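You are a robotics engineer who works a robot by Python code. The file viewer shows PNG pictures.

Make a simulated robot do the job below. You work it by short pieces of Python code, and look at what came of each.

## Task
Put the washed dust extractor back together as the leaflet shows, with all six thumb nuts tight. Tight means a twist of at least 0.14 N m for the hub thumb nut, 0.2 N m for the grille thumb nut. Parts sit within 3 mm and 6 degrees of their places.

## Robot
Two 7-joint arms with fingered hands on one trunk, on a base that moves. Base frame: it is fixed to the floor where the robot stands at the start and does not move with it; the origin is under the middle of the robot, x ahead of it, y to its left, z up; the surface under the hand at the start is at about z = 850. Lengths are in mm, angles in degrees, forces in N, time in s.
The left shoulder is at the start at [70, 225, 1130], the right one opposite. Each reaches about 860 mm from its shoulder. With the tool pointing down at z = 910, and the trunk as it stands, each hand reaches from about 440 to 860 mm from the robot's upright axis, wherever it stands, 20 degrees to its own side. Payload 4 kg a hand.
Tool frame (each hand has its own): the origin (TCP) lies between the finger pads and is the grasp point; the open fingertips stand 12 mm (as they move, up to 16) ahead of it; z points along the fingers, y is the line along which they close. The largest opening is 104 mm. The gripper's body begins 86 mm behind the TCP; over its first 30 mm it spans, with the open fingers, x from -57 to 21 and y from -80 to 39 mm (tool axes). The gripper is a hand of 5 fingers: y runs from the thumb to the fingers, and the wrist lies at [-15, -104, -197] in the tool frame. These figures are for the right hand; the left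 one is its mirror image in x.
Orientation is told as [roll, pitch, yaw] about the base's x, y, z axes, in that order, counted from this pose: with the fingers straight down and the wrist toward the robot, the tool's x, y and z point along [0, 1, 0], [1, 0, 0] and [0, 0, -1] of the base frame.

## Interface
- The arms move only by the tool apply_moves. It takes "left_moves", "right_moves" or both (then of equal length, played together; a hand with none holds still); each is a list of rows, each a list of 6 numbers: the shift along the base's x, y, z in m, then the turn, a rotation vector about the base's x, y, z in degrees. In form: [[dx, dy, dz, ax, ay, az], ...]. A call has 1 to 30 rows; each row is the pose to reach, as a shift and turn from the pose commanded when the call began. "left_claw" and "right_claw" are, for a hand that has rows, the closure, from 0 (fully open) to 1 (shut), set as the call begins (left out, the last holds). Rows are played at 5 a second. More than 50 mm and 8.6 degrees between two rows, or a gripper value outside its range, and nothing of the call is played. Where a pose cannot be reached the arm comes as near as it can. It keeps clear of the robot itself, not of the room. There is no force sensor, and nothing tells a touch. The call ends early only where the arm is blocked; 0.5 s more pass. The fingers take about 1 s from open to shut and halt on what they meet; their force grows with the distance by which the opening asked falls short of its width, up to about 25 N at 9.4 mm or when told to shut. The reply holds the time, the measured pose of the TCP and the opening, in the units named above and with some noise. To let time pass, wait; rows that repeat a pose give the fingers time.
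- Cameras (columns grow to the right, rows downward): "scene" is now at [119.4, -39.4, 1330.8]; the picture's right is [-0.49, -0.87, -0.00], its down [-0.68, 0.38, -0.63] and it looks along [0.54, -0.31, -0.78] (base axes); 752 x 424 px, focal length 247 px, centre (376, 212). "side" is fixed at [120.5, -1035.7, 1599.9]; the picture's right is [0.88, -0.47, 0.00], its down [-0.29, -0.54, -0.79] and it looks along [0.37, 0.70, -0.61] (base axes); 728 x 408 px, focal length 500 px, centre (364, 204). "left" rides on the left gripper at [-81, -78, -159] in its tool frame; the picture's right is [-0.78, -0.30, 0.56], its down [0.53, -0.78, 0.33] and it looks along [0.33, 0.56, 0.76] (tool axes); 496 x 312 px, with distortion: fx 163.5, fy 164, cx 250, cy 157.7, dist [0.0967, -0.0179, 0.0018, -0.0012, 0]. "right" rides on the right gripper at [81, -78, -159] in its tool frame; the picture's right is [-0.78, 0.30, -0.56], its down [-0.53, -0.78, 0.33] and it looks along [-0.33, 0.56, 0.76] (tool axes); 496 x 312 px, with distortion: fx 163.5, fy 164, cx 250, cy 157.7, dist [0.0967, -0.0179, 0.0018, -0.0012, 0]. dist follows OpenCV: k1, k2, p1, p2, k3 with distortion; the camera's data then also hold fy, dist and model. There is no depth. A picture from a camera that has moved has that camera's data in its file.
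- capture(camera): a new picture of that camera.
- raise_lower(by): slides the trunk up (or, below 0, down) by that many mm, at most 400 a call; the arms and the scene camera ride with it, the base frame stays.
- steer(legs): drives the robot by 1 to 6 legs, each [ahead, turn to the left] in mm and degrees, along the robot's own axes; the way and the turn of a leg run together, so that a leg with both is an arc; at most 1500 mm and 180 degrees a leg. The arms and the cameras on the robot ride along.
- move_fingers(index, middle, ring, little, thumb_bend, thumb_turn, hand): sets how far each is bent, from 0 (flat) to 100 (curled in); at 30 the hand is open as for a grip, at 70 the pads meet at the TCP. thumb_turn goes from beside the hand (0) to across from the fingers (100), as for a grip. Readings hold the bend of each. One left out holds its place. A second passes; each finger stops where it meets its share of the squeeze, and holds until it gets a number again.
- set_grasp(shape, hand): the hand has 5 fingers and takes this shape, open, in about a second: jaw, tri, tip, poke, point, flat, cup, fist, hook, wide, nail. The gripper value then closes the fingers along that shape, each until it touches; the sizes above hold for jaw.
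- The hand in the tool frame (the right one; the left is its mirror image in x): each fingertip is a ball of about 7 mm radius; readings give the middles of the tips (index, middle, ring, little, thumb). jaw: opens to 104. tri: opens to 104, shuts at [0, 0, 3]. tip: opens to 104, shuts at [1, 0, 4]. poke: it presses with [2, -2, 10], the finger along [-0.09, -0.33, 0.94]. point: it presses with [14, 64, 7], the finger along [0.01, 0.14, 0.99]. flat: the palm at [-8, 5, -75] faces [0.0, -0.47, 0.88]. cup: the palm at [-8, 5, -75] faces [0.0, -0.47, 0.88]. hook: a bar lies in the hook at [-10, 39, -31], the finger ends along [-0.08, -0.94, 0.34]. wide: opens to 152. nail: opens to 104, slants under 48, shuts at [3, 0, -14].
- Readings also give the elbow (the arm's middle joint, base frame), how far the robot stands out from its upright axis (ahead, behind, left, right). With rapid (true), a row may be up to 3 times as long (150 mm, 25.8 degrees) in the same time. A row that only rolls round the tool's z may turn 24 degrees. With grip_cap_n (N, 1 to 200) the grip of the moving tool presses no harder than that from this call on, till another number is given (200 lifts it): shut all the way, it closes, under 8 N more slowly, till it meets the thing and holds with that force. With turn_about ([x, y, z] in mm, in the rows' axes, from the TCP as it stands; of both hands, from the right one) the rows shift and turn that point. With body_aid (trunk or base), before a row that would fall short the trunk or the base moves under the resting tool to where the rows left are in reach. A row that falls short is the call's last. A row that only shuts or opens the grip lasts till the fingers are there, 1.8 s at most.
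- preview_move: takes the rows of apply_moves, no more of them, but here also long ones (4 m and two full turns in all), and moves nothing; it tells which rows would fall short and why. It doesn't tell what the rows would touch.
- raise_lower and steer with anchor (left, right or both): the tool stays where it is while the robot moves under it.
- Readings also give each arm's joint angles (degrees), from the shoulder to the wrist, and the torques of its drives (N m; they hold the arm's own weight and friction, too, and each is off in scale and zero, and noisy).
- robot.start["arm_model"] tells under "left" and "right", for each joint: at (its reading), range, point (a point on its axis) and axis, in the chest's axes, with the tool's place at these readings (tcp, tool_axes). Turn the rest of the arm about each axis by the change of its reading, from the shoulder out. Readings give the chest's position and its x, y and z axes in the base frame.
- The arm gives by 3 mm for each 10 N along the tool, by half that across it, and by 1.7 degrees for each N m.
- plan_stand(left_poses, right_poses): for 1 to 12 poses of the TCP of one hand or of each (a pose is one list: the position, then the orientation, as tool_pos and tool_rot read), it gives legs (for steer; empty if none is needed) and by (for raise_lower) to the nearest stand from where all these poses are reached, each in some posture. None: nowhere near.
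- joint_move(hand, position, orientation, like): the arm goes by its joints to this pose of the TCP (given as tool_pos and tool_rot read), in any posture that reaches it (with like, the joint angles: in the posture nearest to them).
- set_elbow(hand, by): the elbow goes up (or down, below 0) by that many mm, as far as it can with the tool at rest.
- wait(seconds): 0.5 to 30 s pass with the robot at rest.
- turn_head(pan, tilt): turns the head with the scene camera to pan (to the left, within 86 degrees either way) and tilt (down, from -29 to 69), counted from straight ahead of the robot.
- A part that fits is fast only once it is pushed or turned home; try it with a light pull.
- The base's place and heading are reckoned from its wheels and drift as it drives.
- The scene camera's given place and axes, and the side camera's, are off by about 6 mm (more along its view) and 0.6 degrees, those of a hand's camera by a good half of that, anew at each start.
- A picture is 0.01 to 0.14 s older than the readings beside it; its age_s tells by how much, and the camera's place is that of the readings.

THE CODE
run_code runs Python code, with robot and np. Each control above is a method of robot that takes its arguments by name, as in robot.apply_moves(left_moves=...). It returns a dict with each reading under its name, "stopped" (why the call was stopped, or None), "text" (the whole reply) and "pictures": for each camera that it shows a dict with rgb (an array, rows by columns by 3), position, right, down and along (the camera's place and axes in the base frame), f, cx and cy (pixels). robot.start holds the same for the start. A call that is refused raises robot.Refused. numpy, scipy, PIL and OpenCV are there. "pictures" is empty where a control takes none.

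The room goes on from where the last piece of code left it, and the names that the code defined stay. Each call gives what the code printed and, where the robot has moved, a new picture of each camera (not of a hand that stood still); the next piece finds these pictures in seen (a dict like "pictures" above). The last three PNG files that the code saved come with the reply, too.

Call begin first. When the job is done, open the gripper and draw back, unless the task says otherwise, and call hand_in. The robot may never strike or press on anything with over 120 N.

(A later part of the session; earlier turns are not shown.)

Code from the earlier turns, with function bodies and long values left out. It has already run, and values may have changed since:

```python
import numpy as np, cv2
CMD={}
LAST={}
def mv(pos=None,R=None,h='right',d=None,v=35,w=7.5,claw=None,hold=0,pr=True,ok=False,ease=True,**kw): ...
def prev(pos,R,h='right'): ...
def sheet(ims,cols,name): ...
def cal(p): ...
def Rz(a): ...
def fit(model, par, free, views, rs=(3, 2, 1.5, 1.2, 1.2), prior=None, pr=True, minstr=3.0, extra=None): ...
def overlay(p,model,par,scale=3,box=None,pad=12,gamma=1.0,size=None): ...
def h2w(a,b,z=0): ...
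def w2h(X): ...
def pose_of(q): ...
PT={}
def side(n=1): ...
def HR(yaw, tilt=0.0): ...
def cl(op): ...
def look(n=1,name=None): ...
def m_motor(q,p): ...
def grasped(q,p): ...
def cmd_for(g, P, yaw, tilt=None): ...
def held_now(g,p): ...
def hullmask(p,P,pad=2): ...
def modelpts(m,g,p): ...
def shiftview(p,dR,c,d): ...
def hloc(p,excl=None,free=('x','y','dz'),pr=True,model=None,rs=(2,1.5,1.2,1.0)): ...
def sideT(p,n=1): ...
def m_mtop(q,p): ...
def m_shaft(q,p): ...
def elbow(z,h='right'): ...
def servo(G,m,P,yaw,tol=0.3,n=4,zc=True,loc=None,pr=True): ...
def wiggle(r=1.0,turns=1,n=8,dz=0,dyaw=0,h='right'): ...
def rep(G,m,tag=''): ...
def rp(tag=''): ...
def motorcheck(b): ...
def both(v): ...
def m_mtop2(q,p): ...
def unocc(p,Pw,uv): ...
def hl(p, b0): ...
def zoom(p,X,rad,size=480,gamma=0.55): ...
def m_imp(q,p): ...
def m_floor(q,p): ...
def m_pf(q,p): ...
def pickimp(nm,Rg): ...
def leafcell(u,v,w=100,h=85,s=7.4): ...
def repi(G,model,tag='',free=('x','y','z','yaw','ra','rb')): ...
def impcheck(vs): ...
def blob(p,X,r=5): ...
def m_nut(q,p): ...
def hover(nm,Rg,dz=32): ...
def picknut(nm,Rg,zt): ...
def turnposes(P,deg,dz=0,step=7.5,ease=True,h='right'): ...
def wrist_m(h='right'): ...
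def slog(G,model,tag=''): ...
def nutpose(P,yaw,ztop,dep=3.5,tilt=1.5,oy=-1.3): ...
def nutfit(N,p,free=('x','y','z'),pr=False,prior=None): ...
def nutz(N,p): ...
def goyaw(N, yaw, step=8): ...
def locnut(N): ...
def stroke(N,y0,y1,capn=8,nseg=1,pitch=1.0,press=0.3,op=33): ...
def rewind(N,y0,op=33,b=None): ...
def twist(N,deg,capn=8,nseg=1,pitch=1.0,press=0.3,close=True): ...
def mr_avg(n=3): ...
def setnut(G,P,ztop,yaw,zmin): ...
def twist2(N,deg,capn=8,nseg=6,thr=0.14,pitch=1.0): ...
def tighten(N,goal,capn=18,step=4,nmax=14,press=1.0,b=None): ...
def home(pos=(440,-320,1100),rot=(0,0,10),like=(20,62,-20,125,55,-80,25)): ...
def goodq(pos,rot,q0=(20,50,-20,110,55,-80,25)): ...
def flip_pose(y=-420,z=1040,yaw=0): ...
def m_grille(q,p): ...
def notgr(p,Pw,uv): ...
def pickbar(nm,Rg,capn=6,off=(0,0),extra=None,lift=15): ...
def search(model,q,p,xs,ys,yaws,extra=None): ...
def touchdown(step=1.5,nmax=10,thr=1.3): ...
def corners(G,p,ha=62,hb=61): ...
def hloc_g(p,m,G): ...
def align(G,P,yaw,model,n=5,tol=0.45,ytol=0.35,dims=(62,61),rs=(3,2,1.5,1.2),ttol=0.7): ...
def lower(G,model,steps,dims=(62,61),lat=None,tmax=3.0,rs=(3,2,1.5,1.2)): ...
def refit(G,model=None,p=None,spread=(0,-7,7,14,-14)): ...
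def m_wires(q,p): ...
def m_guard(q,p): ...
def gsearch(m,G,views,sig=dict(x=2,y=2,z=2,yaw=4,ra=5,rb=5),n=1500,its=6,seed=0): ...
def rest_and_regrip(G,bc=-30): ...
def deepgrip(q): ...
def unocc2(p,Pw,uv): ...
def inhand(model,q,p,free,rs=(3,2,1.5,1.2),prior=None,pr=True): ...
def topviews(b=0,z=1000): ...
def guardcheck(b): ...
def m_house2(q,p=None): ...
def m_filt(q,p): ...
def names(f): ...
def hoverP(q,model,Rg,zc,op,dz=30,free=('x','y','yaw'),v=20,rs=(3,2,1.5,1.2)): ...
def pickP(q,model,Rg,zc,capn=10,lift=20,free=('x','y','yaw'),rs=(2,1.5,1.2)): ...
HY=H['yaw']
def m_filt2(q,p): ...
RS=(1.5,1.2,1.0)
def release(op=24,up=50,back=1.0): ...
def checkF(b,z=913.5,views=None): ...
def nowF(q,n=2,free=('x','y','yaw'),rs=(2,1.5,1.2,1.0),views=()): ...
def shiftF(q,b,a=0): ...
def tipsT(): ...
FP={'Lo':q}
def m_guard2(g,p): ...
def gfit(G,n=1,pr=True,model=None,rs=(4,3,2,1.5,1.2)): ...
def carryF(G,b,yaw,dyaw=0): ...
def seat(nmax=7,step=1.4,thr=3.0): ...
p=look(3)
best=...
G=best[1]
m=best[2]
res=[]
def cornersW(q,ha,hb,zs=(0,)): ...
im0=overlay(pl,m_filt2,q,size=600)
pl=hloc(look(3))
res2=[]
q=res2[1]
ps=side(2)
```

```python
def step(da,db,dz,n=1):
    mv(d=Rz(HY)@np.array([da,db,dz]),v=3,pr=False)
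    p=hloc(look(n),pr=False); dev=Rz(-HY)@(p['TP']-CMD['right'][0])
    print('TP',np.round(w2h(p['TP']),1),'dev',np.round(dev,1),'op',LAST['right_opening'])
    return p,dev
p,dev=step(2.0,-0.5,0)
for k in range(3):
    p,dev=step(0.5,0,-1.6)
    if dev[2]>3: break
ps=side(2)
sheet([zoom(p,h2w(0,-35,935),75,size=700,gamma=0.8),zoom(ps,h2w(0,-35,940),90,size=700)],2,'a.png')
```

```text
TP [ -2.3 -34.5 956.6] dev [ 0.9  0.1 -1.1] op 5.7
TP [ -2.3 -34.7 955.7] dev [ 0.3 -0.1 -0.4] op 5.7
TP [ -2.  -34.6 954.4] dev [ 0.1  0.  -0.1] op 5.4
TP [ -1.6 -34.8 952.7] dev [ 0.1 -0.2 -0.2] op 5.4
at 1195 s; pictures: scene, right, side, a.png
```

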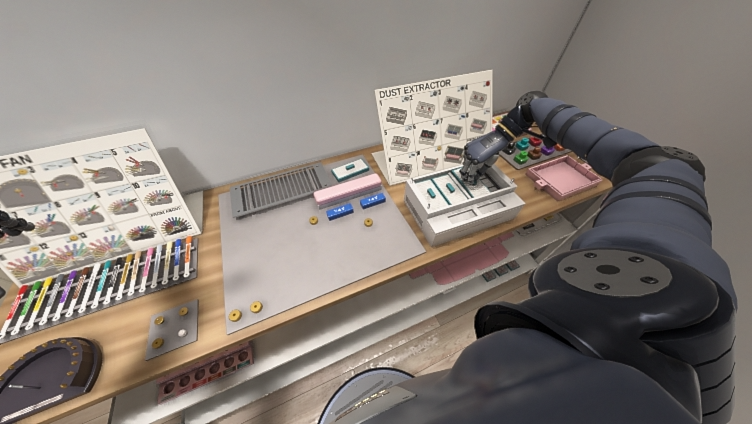

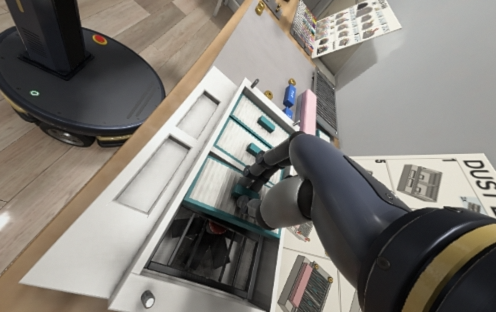

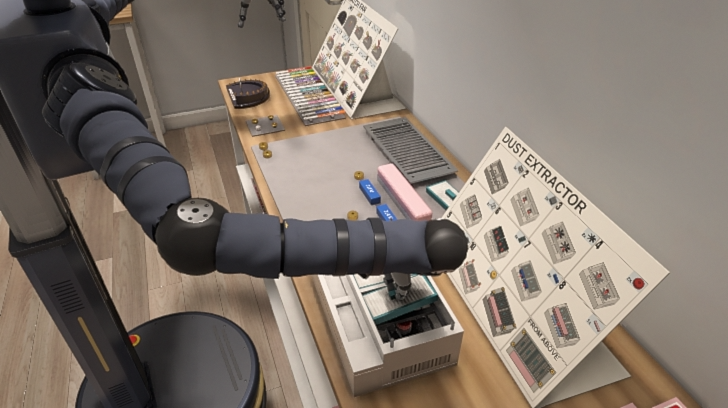

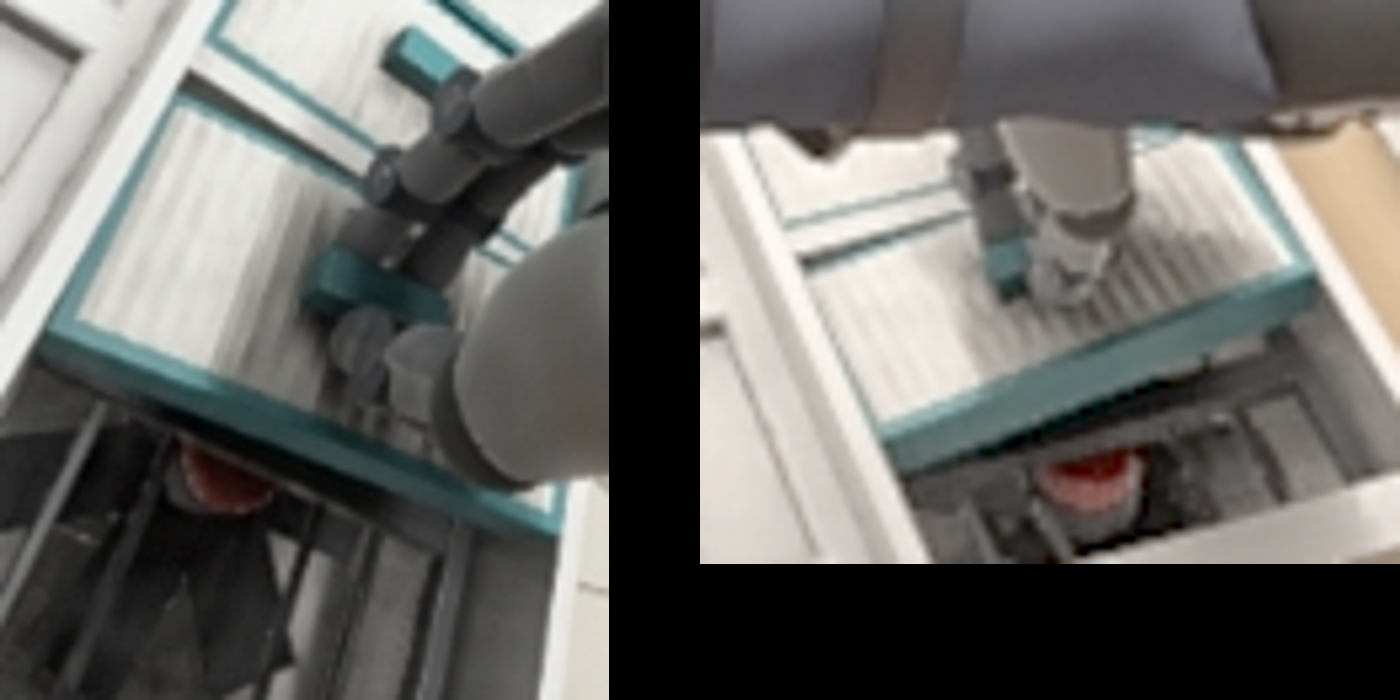

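```python
p,dev=step(0,-0.8,0)
for k in range(8):
    p,dev=step(0.25 if k<5 else 0,0,-1.6)
    if dev[2]>2.8: break
ps=side(2)
sheet([zoom(p,h2w(0,-35,935),75,size=700,gamma=0.8),zoom(ps,h2w(0,-35,940),90,size=700)],2,'a.png')
```

```text
TP [ -1.3 -36.  952.4] dev [ 0.3 -0.7 -0.4] op 5.4
TP [ -1.1 -36.3 951.5] dev [ 0.3 -0.9  0.2] op 5.3
TP [ -0.7 -35.9 949.8] dev [ 0.5 -0.5  0.1] op 5.3
TP [ -0.2 -35.1 948. ] dev [ 0.7  0.3 -0.1] op 5.3
TP [ -0.  -35.  947.3] dev [0.6 0.4 0.8] op 5.1
TP [  0.3 -35.1 945. ] dev [0.7 0.3 0.1] op 5.2
TP [  0.5 -35.1 944.5] dev [0.9 0.3 1.2] op 5.5
TP [  0.1 -34.9 944.1] dev [0.5 0.4 2.4] op 7.1
TP [  0.2 -35.  944. ] dev [0.6 0.4 3.9] op 7.2
at 1199 s; pictures: scene, right, side, a.png
```

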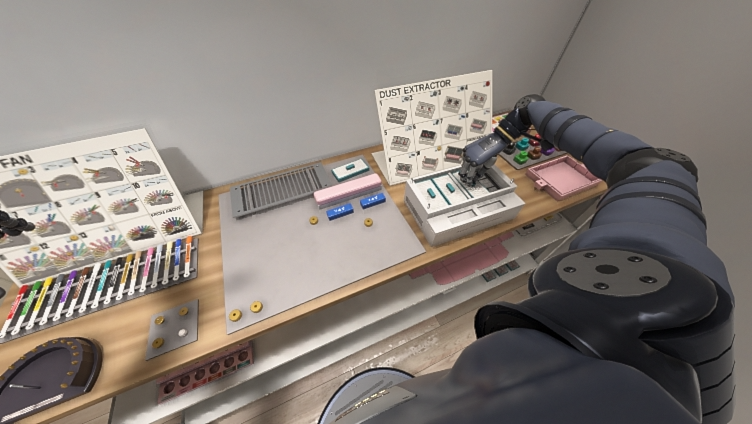

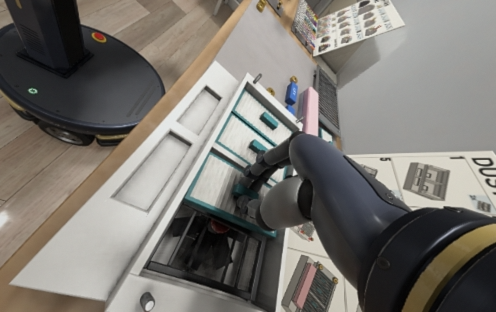

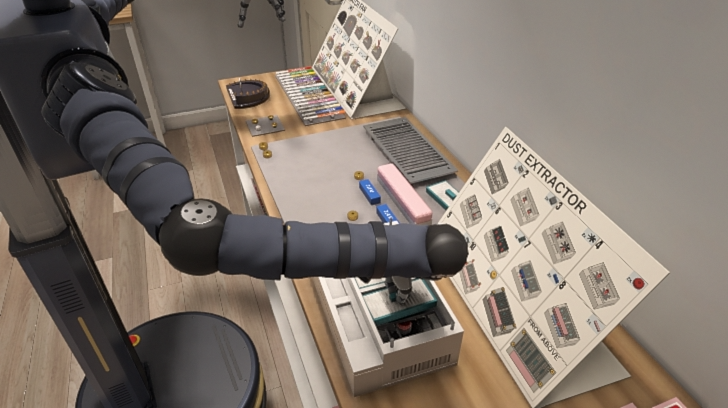

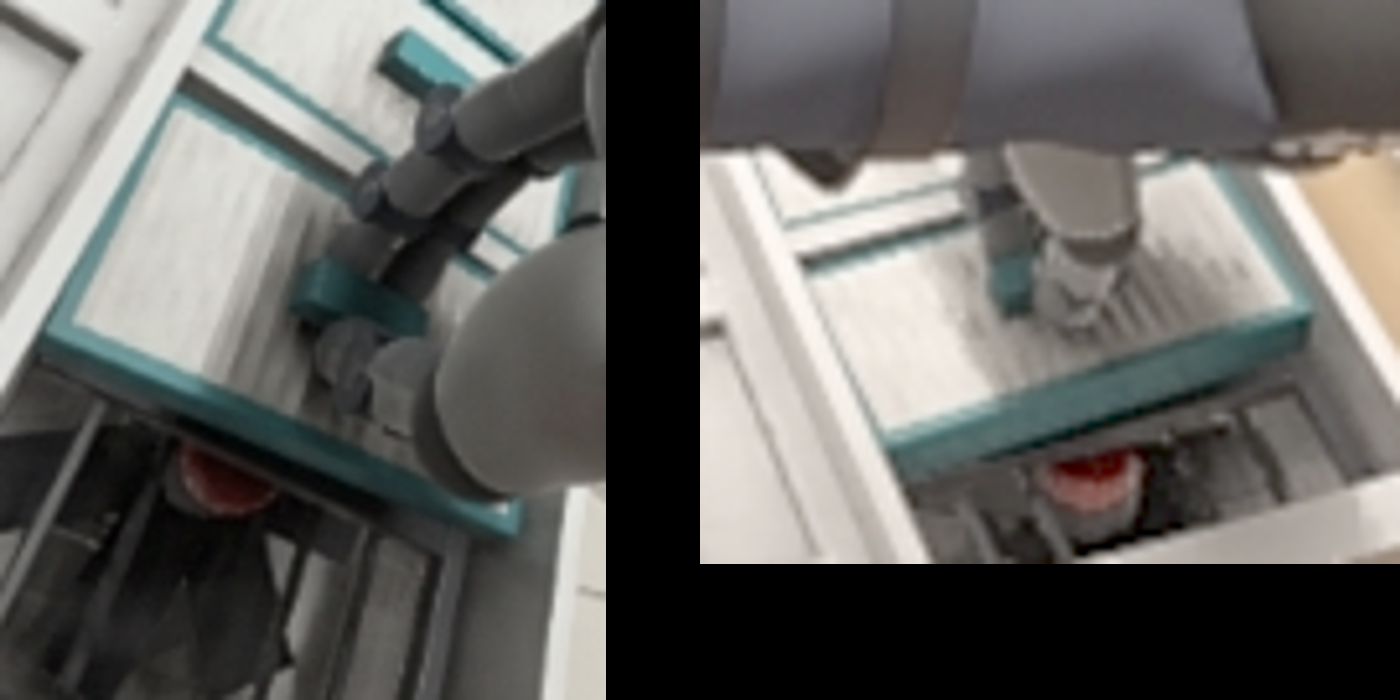

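```python
mv(d=(0,0,dev[2]+0.3),v=3,pr=False)
P=h2w(-0.5,-36.5,915.8); q=dict(PT['f2'],x=P[0],y=P[1],z=915.8,yaw=HY,ra=0,rb=0)
q,p=nowF(q)
q=shiftF(q,-34.8); q,p=nowF(q)
overlay(p,m_filt2,q,size=600).save('a.png')
```

```text
F [ -0.1 -36.6 915.8] yaw 2.98 res 0.11 n 43 TP [ 444.7 -544.9  944.1] dev [ 0.8  0.3 -0.2]
F [ -0.2 -34.3 915.8] yaw -0.52 res 0.16 n 44 TP [ 445.2 -542.7  944.2] dev [ 0.9  0.6 -0.1]
at 1201 s; pictures: scene, right, side, a.png
```

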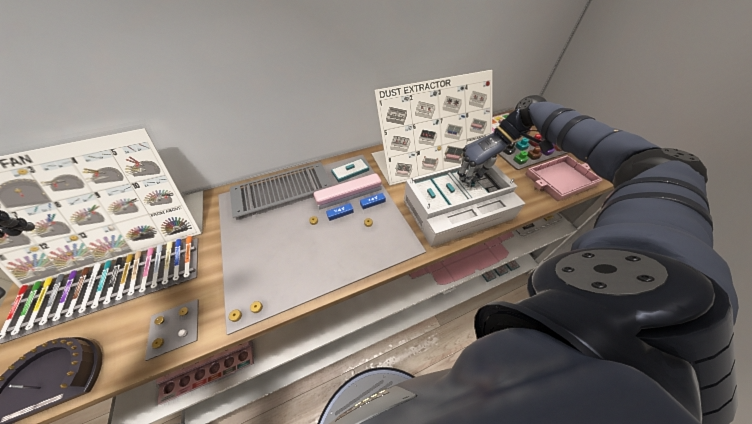

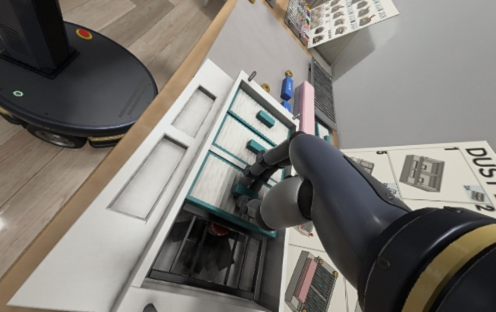

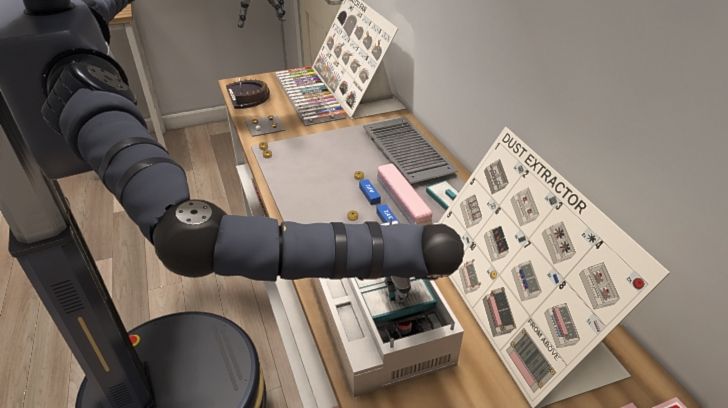

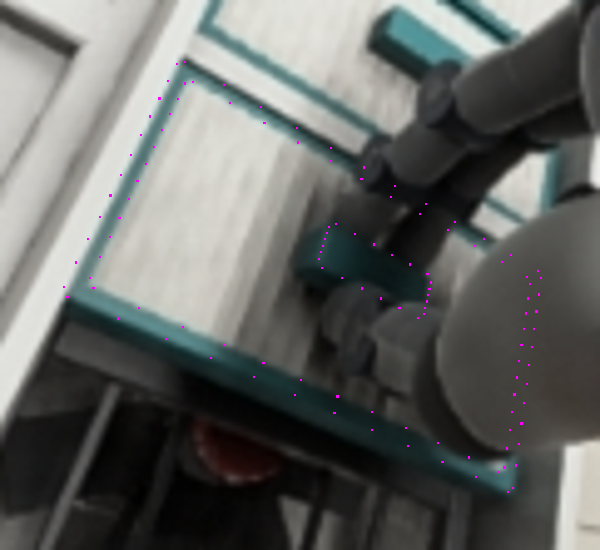

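```python
mv(d=(0,0,0.6),v=3,pr=False)
mv(d=(0,0,0),claw=cl(18),hold=3)
mv(d=(0,0,8),v=4,pr=False); mv(d=(0,0,35),v=15,pr=False)
pa=hloc(look(2))
mv(h2w(20,-30,1005),HR(25),claw=cl(30)); pc=hloc(look(2))
FP['Ri']=checkF(-34.5,z=915.6,views=[pa,pc])
def m_guard3(g,p):
    R,t,s,b=m_guard(g,p); out=[]
    for P_,T_ in s:
        W=P_@R.T+t; bb=np.array([w2h(w)[1] for w in W]); k=bb<-72
        if k.sum()>1 and P_[:,2].mean()>2: out.append((P_[k],T_[k]))
    return R,t,out,b
Pg=h2w(0,-65.5,908); g=dict(PT['g2'],x=Pg[0],y=Pg[1],z=908,yaw=HY,ra=0,rb=0)
g=fit(m_guard3,g,['x','y','z','yaw','ra','rb'],[pa,pc],rs=(2,1.5,1.2,1.0),extra=unocc2,prior={'ra':3,'rb':3})
print(np.round(w2h((g['x'],g['y'],g['z'])),2))
sheet([overlay(pc,m_filt2,FP['Ri'],size=600),overlay(pc,m_guard3,g,size=600,gamma=0.5)],2,'a.png')
```

```text
r pos [ 444.5 -544.7  944.9] rot [-1.3, -1.4, 77.2] dev [ 0.1 -1.3  0. ] [-0.1  0.1  0.2] open 16.8 q [47, 77, -54, 62, 124, -84, -100] 
hloc [0.51, 0.04, -1.03] dyaw 0.00 n 311 res 0.16
 r pos [ 466.2 -543.2 1004.8] rot [0.0, 0.2, 25.1] dev [ 1.2 -0.2 -0.2] [-0.1  0.2  0.1] open 28.7 q [42, 94, -53, 88, 117, -49, -41] 
hloc [0.24, -0.36, -0.33] dyaw 0.00 n 302 res 0.13
x=444.35(0.11) y=-544.46(0.12) z=916.57(0.20) yaw=-10.03(0.10) ra=0.82(0.36) rb=0.33(0.20) n 164 res 0.13
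[ -0.1 -34.7 916.6] yaw -0.96
x=438.93(0.16) y=-574.04(0.13) z=909.77(0.68) yaw=-9.06(0.12) ra=0.13(0.65) rb=0.07(0.27) n 127 res 0.15
[ -0.8 -64.7 909.8]
at 1208 s; pictures: scene, right, side, a.png
```

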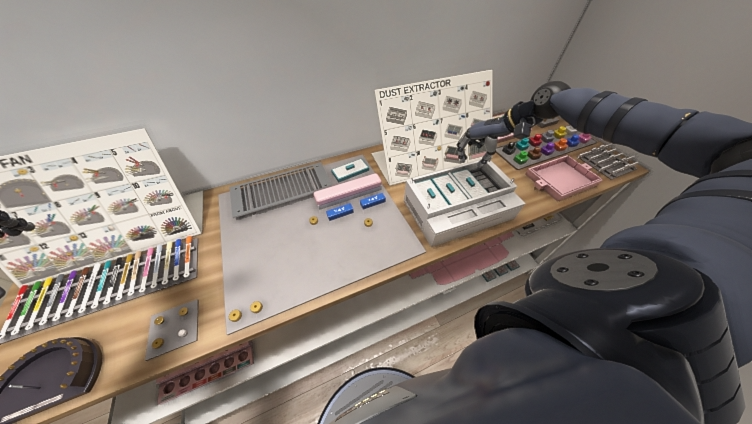

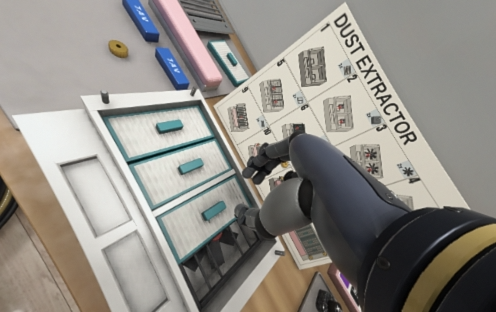

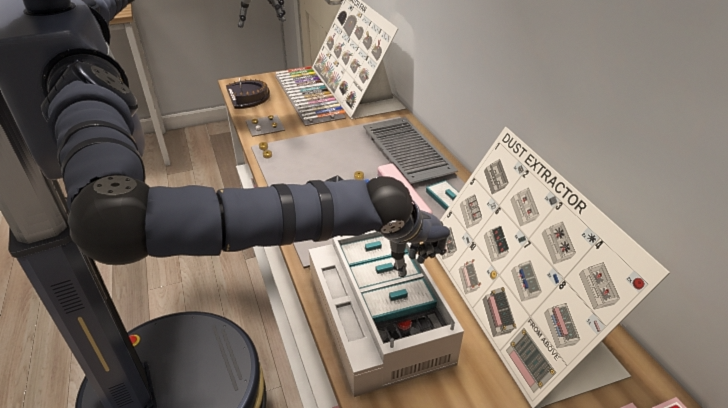

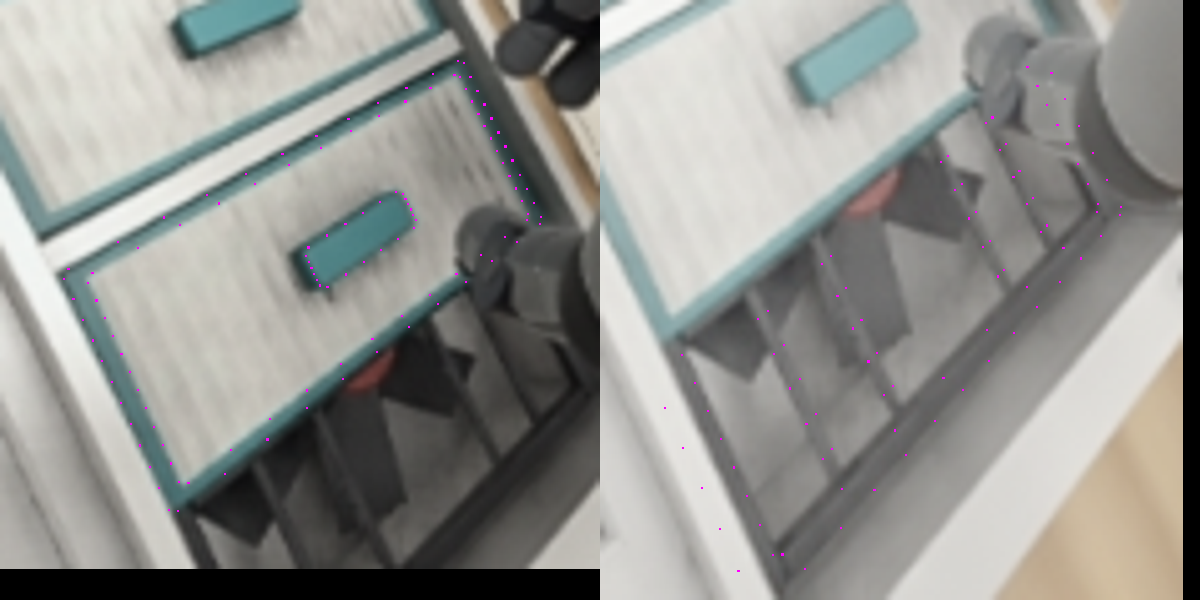

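```python
mv((480,-400,1010),HR(20))
mv((620,-260,990),HR(0))
print(prev((750,-287,886),HR(0.7,1.5)))
mv((760,-330,985),HR(0)); pa=look(2)
q=dict(PT['f2'],x=750,y=-287,yaw=90.7,z=858.3)
q=fit(m_filt,q,['x','y','yaw'],[pa],rs=(6,4,3,2,1.5,1.2))
overlay(pa,m_filt,q,size=700).save('a.png')
```

```text
r pos [ 479.6 -400.2 1010.6] rot [0.0, 0.0, 19.9] dev [-0.4 -0.2  0.6] [ 0.   0.  -0.1] open 28.7 q [42, 88, -48, 112, 84, -48, 4] 
 r pos [ 619.1 -258.8  989.3] rot [0.1, -0.1, -0.1] dev [-0.9  1.2 -0.7] [ 0.1 -0.1 -0.1] open 28.7 q [59, 49, -58, 98, 47, -72, 43] 
every row is in reach
right fingertips at the last pose, as now bent (base frame): [[772.0, -279.0, 883.0], [772.0, -295.0, 883.0], [742.0, -312.0, 941.0], [741.0, -323.0, 948.0], [727.0, -287.0, 882.0]]
 r pos [ 759.5 -328.4  985.1] rot [0.1, 0.1, 0.0] dev [-0.5  1.6  0.1] [ 0.1  0.1 -0. ] open 28.7 q [71, 31, -56, 48, 55, -60, 12] 
x=749.20(0.06) y=-286.53(0.08) yaw=90.79(0.10) n 130 res 0.12
at 1213 s; pictures: scene, right, side, a.png
```

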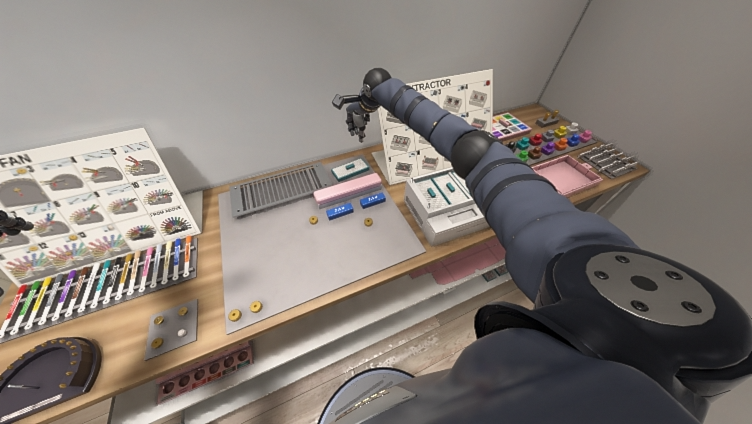

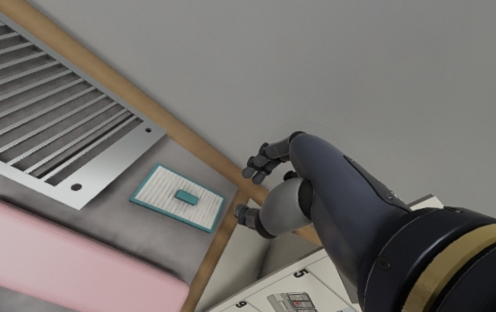

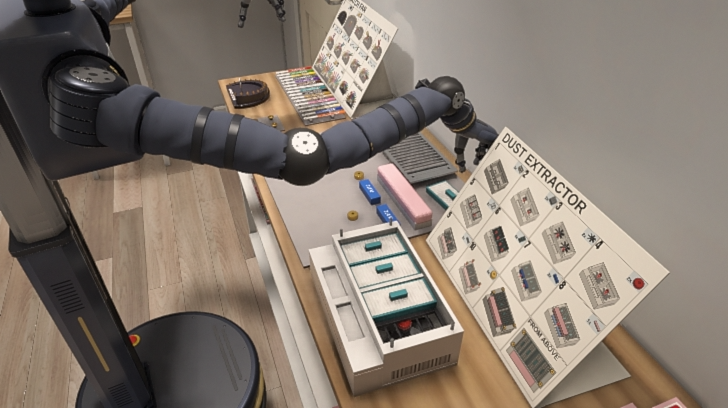

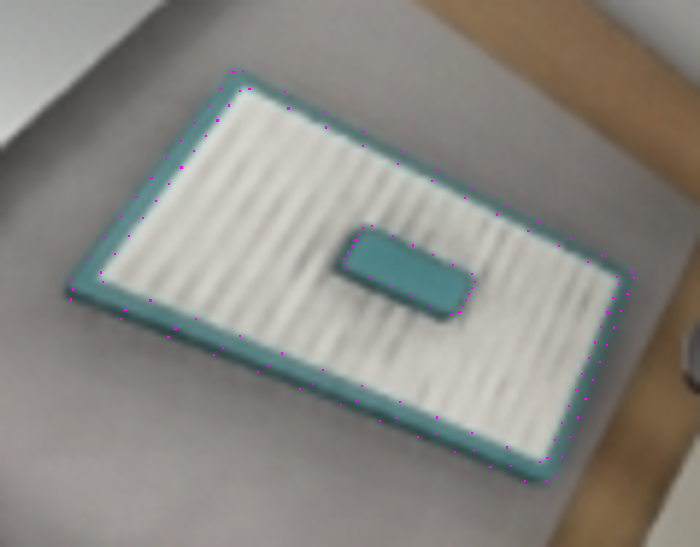

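```python
q['yaw']-=180; PT['f4']=q
Rg=HR(0.8,1.5)
mv((749,-287,975),Rg)
p,q=hoverP(PT['f4'],m_filt,Rg,882.8,28,dz=26)
if max(abs(q[k]-PT['f4'][k]) for k in 'xy')<2.5 and q['_res']<0.3:
    G0,r=pickP(q,m_filt,Rg,882.6); G=r[0]
    overlay(r[2],r[1],G,size=600).save('a.png')
```

```text
r pos [ 750.  -286.8  974.5] rot [0.0, -1.1, 0.8] dev [ 1.   0.2 -0.5] [-0.   0.4 -0. ] open 28.7 q [68, 32, -58, 57, 51, -60, 21] 
 r pos [ 750.  -287.9  910.7] rot [-0.2, -1.5, 0.8] dev [-0.1 -1.7 -1.3] [-0.2 -0.  -0. ] open 27.9 q [63, 30, -59, 52, 49, -52, 20] 
x=749.20(0.07) y=-285.72(0.08) yaw=-89.20(0.12) n 103 res 0.15
shift [0.0, 0.81, 0.02]
x=749.22(0.10) y=-285.79(0.07) yaw=-89.24(0.15) n 90 res 0.18
rel [-0.9 -1.6  6.3]
 r pos [ 750.1 -286.4  887.1] rot [-0.2, -1.6, 0.9] dev [ 0.5 -0.1  1.3] [-0.2 -0.1  0.1] open 28.0 q [62, 28, -59, 49, 48, -49, 19] 
 r pos [ 750.  -286.1  886.7] rot [-0.3, -1.6, 0.9] dev [0.4 0.2 0.9] [-0.3 -0.1  0.1] open 7.7 q [62, 28, -59, 49, 48, -49, 19] 
x=748.63(0.10) y=-285.62(0.07) yaw=-89.17(0.14) n 77 res 0.17
G0 {'x': -1.37, 'y': 0.37, 'z': -27.73, 'yaw': -89.17}
 r pos [ 749.6 -285.6  906.3] rot [-0.2, -1.6, 0.9] dev [0.  0.7 0.5] [-0.2 -0.1  0.1] open 7.7 q [63, 30, -60, 52, 50, -51, 20] 
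x=-1.58(0.24) y=0.78(0.15) z=-27.95(0.38) yaw=-89.95(0.18) ra=-0.23(0.47) rb=1.27(0.40) n 77 res 0.19
at 1221 s; pictures: scene, right, side, a.png
```

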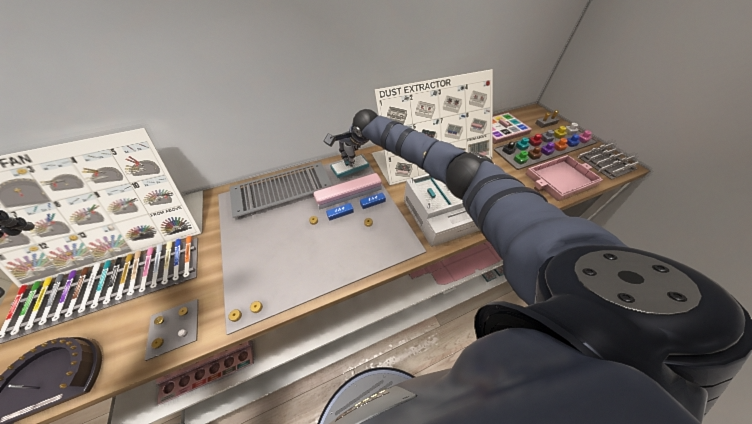

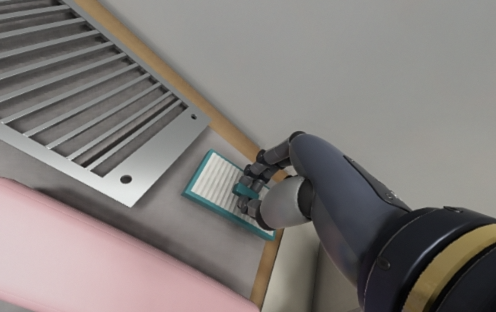

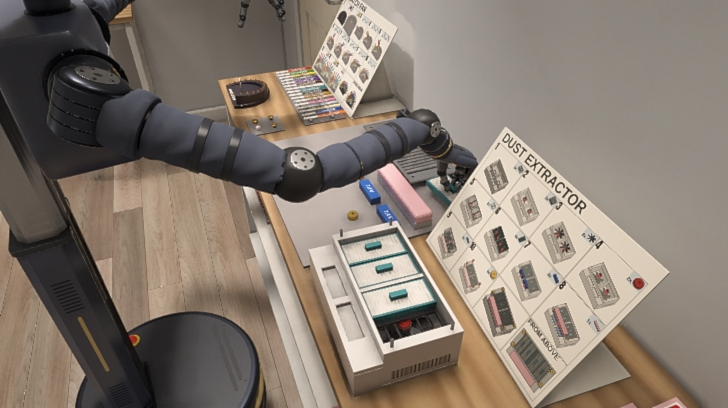

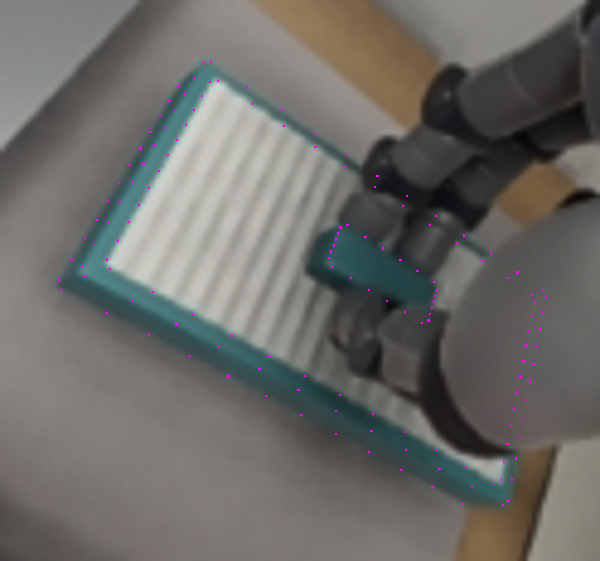

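```python
G=dict(G,fixz=True)
mv((745,-275,975),CMD['right'][1],v=20,pr=False)
mv((560,-250,1000),HR(30,1.5),v=30)
c=cmd_for(G,h2w(0,96,988),HY); mv((490,-330,1016),c[1],v=30)
mv(c[0],c[1],v=30)
for z in (988,916):
    c=cmd_for(G,h2w(0,-96.6,z),HY); print(prev(c[0],c[1]))
G=gfit(G,2,model=m_filt2,rs=(2,1.5,1.2,1.0))[0]
```

```text
r pos [ 559.2 -250.8  999.1] rot [0.0, -1.5, 30.1] dev [-0.8 -0.8 -0.9] [-0.  -0.   0.1] open 5.7 q [55, 60, -55, 106, 68, -61, 11] 
 r pos [ 489.3 -331.5 1017.2] rot [-1.7, -1.8, 81.6] dev [-0.7 -1.5  1.2] [ 0.1 -0.2 -0.1] open 6.5 q [53, 69, -48, 94, 112, -78, -64] 
 r pos [ 464.1 -414.  1016.5] rot [-1.5, -1.4, 81.6] dev [-1.4 -0.3  0.7] [-0.2  0.1 -0.1] open 6.6 q [49, 76, -46, 87, 118, -82, -77] 
every row is in reach
right fingertips at the last pose, as now bent (base frame): [[428.0, -593.0, 1012.0], [444.0, -595.0, 1012.0], [457.0, -613.0, 1082.0], [469.0, -617.0, 1087.0], [433.0, -617.0, 1012.0]]
every row is in reach
right fingertips at the last pose, as now bent (base frame): [[428.0, -593.0, 940.0], [444.0, -595.0, 940.0], [457.0, -613.0, 1010.0], [469.0, -617.0, 1015.0], [433.0, -617.0, 940.0]]
x=-2.20(0.31) y=0.65(0.36) yaw=-90.02(0.24) ra=-1.59(0.54) rb=0.72(0.79) n 50 res 0.11
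at 1228 s; pictures: scene, right, side
```

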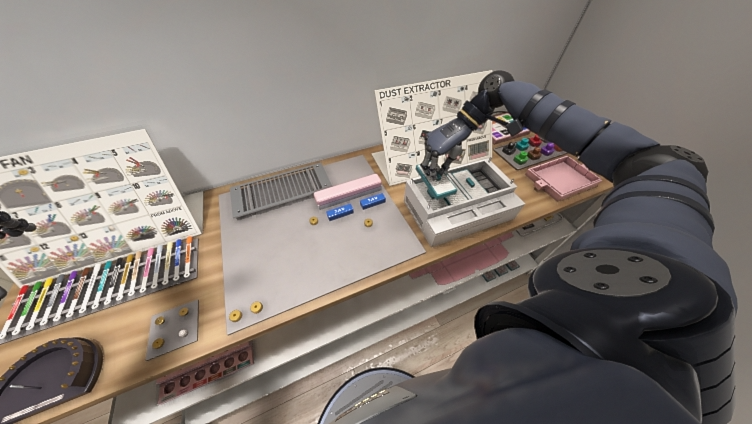

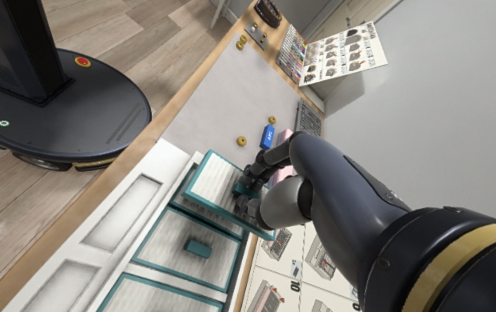

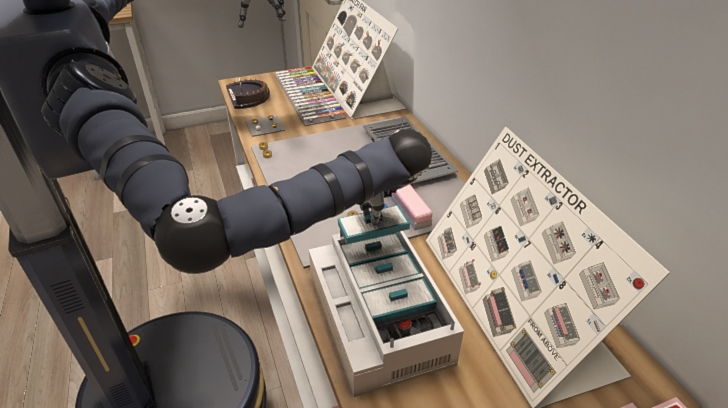

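```python
c=cmd_for(G,h2w(0,-96.6,985),HY); mv(c[0],c[1],v=25)
c=cmd_for(G,h2w(-0.5,-96.6,950),HY-0.4); mv(c[0],c[1],v=10)
r=align(G,h2w(-0.5,-96.6,949),HY-0.4,m_filt2,dims=(61,29.65),rs=RS,tol=0.5,ttol=1.0); G=r[0]
ps=side(2)
sheet([overlay(r[2],r[1],G,size=700),zoom(ps,h2w(0,-96,945),90,size=700)],2,'a.png')
```

```text
r pos [ 435.8 -604.1 1012.6] rot [-1.1, -3.0, 81.8] dev [ 0.6 -0.1 -0.2] [-0.  -0.1  0.1] open 6.6 q [58, 70, -43, 41, 109, -108, -109] 
 r pos [ 435.  -604.9  977.1] rot [-1.0, -2.9, 81.4] dev [ 0.3 -1.  -0.7] [-0.1  0.   0.1] open 6.6 q [54, 69, -43, 40, 110, -104, -112] 
 err [-0.6, -0.46, -0.08] yaw 0.07 tilt [-0.3, -0.0] ihz -27.9 res 0.13 n 55
 err [-0.63, -0.44, -0.52] yaw 0.12 tilt [-0.1, 0.0] ihz -27.9 res 0.12 n 53
 err [0.84, 0.15, 0.25] yaw 0.11 tilt [0.1, -0.1] ihz -27.9 res 0.14 n 53
 err [0.48, 0.58, -0.41] yaw -0.42 tilt [0.2, -0.1] ihz -27.9 res 0.13 n 51
 err [-0.32, -0.23, -0.05] yaw 0.08 tilt [0.0, -0.0] ihz -27.9 res 0.13 n 54
at 1234 s; pictures: scene, right, side, a.png
```

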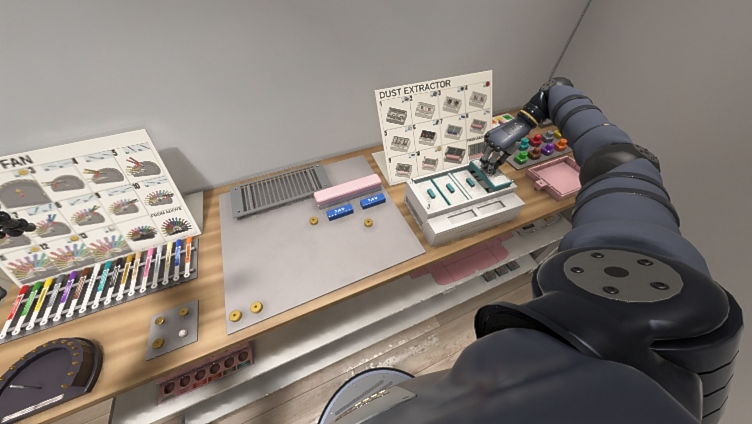

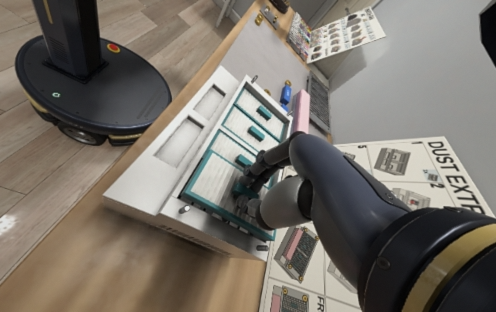

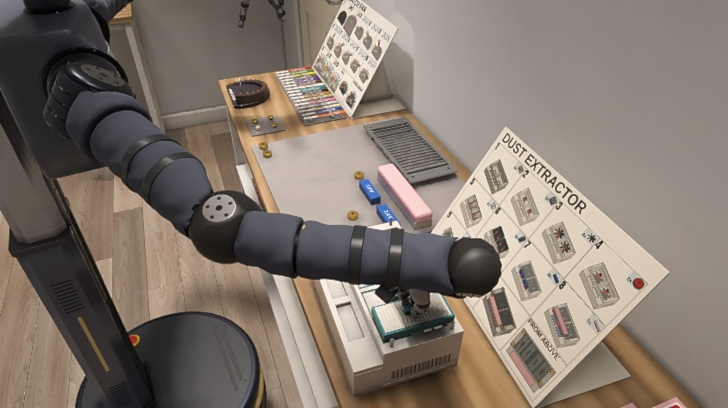

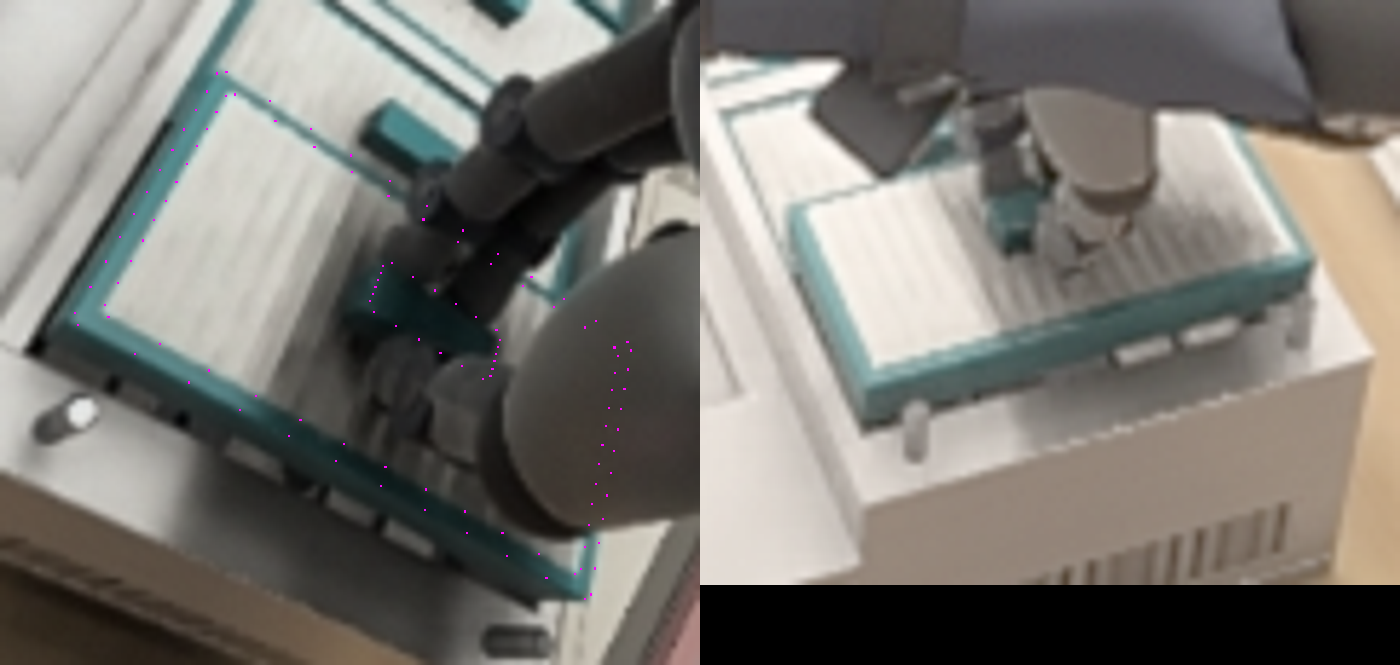

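```python
mv(d=Rz(HY)@np.array([0,1.2,0]),v=3,pr=False)
r=lower(G,m_filt2,[2.5,2.5,2.5,3],dims=(61,29.65),rs=(2,1.5,1.2,1.0),tmax=1.6); G=r[0]; print(r[3],r[4])
ps=side(2)
sheet([overlay(r[2],r[1],G,size=700),zoom(ps,h2w(0,-96,945),90,size=700)],2,'a.png')
```

```text
[-0.2, -95.3, 946.6] yaw -0.5 tilt [-0.2, -0.0] dev [-0.  -0.2 -0. ] ihz -27.9 res 0.14 n 52 op 6.6
[-0.5, -95.5, 944.3] yaw -0.6 tilt [-0.1, -0.1] dev [-0.2 -0.2  0.1] ihz -27.9 res 0.15 n 51 op 6.6
[-0.1, -95.6, 941.8] yaw -0.5 tilt [0.1, -0.1] dev [ 0.3 -0.5  0.2] ihz -27.9 res 0.17 n 51 op 6.6
[0.2, -95.9, 937.8] yaw -0.6 tilt [0.5, -0.1] dev [ 0.7 -0.7 -0.9] ihz -27.9 res 0.18 n 52 op 6.6
[ 435.  -605.   937.8] False
at 1239 s; pictures: scene, right, side, a.png
```

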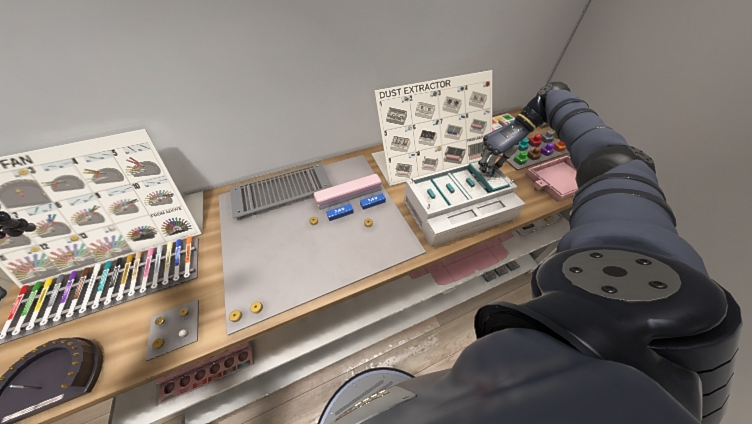

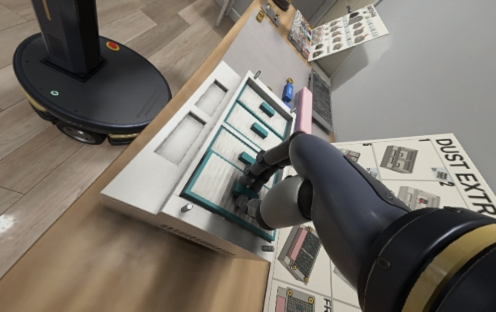

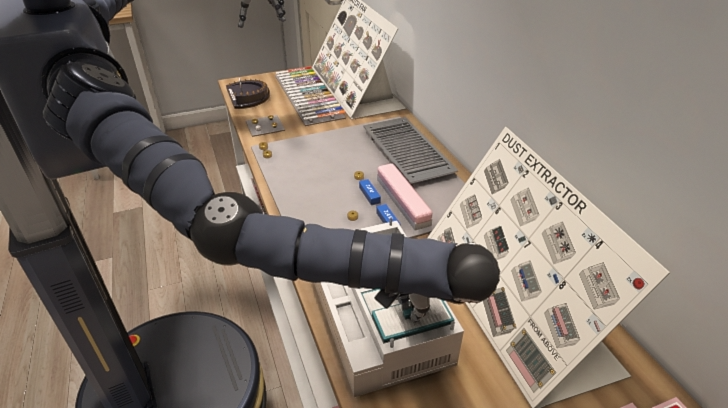

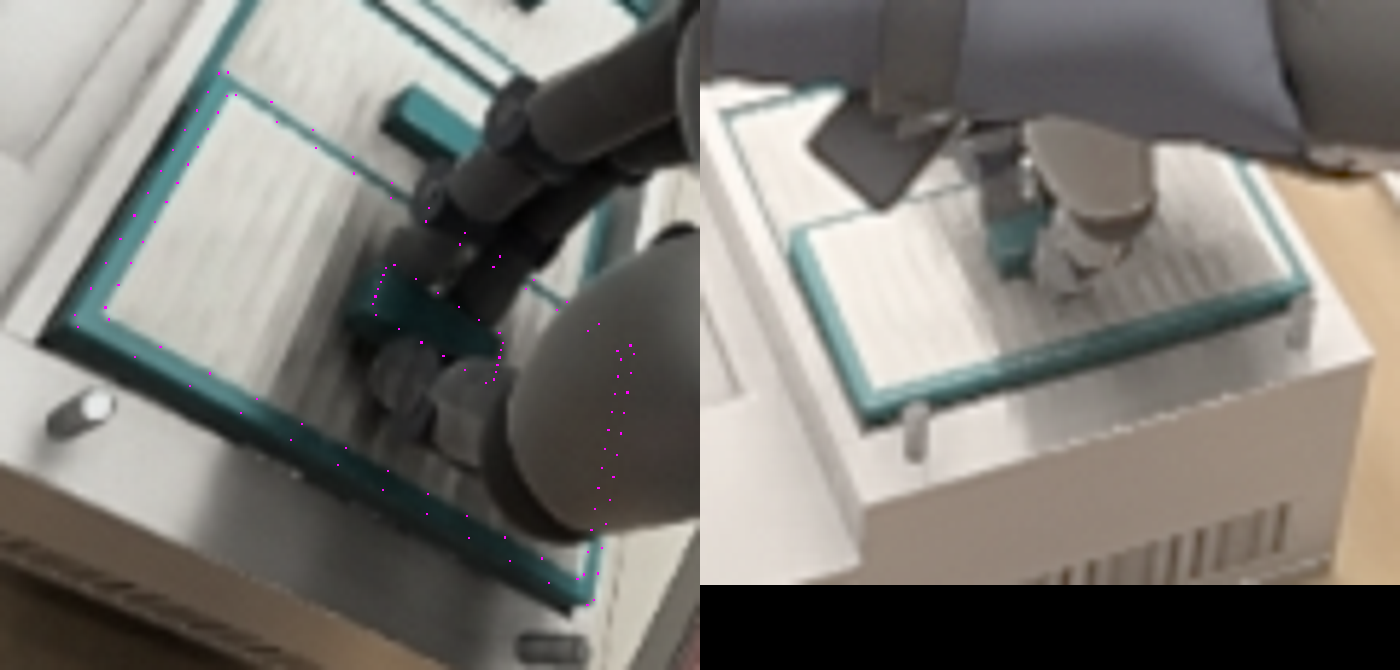

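```python
mv(d=Rz(HY)@np.array([0,-1.6,0]),v=3,pr=False)
r=lower(G,m_filt2,[3,3,2.5,3,5,4],dims=(61,29.65),rs=(2,1.5,1.2,1.0),tmax=2.2); G=r[0]; print(r[3],r[4])
ps=side(2)
sheet([overlay(r[2],r[1],G,size=700),zoom(ps,h2w(0,-96,945),90,size=700)],2,'a.png')
```

```text
[-0.5, -97.1, 935.1] yaw -0.7 tilt [0.6, -0.3] dev [ 0.2  0.1 -0.5] ihz -27.9 res 0.20 n 55 op 6.6
[0.0, -97.1, 933.0] yaw -0.7 tilt [0.4, -0.0] dev [ 0.6 -0.1  0.3] ihz -27.9 res 0.18 n 55 op 6.6
[0.2, -96.7, 930.5] yaw -0.6 tilt [0.1, -0.2] dev [0.6 0.  0.3] ihz -27.9 res 0.15 n 53 op 6.6
[-0.7, -97.2, 927.3] yaw -0.6 tilt [0.9, -0.5] dev [-0.3  0.   0.2] ihz -27.9 res 0.21 n 56 op 6.4
[0.1, -96.8, 921.9] yaw -0.7 tilt [0.9, 0.5] dev [ 0.6  0.  -0.3] ihz -27.9 res 0.13 n 41 op 6.4
[-0.1, -97.7, 917.1] yaw -0.7 tilt [0.2, 0.3] dev [ 0.1 -0.6 -1.1] ihz -27.9 res 0.16 n 31 op 6.4
[ 434.5 -606.7  917.1] False
at 1245 s; pictures: scene, right, side, a.png
```

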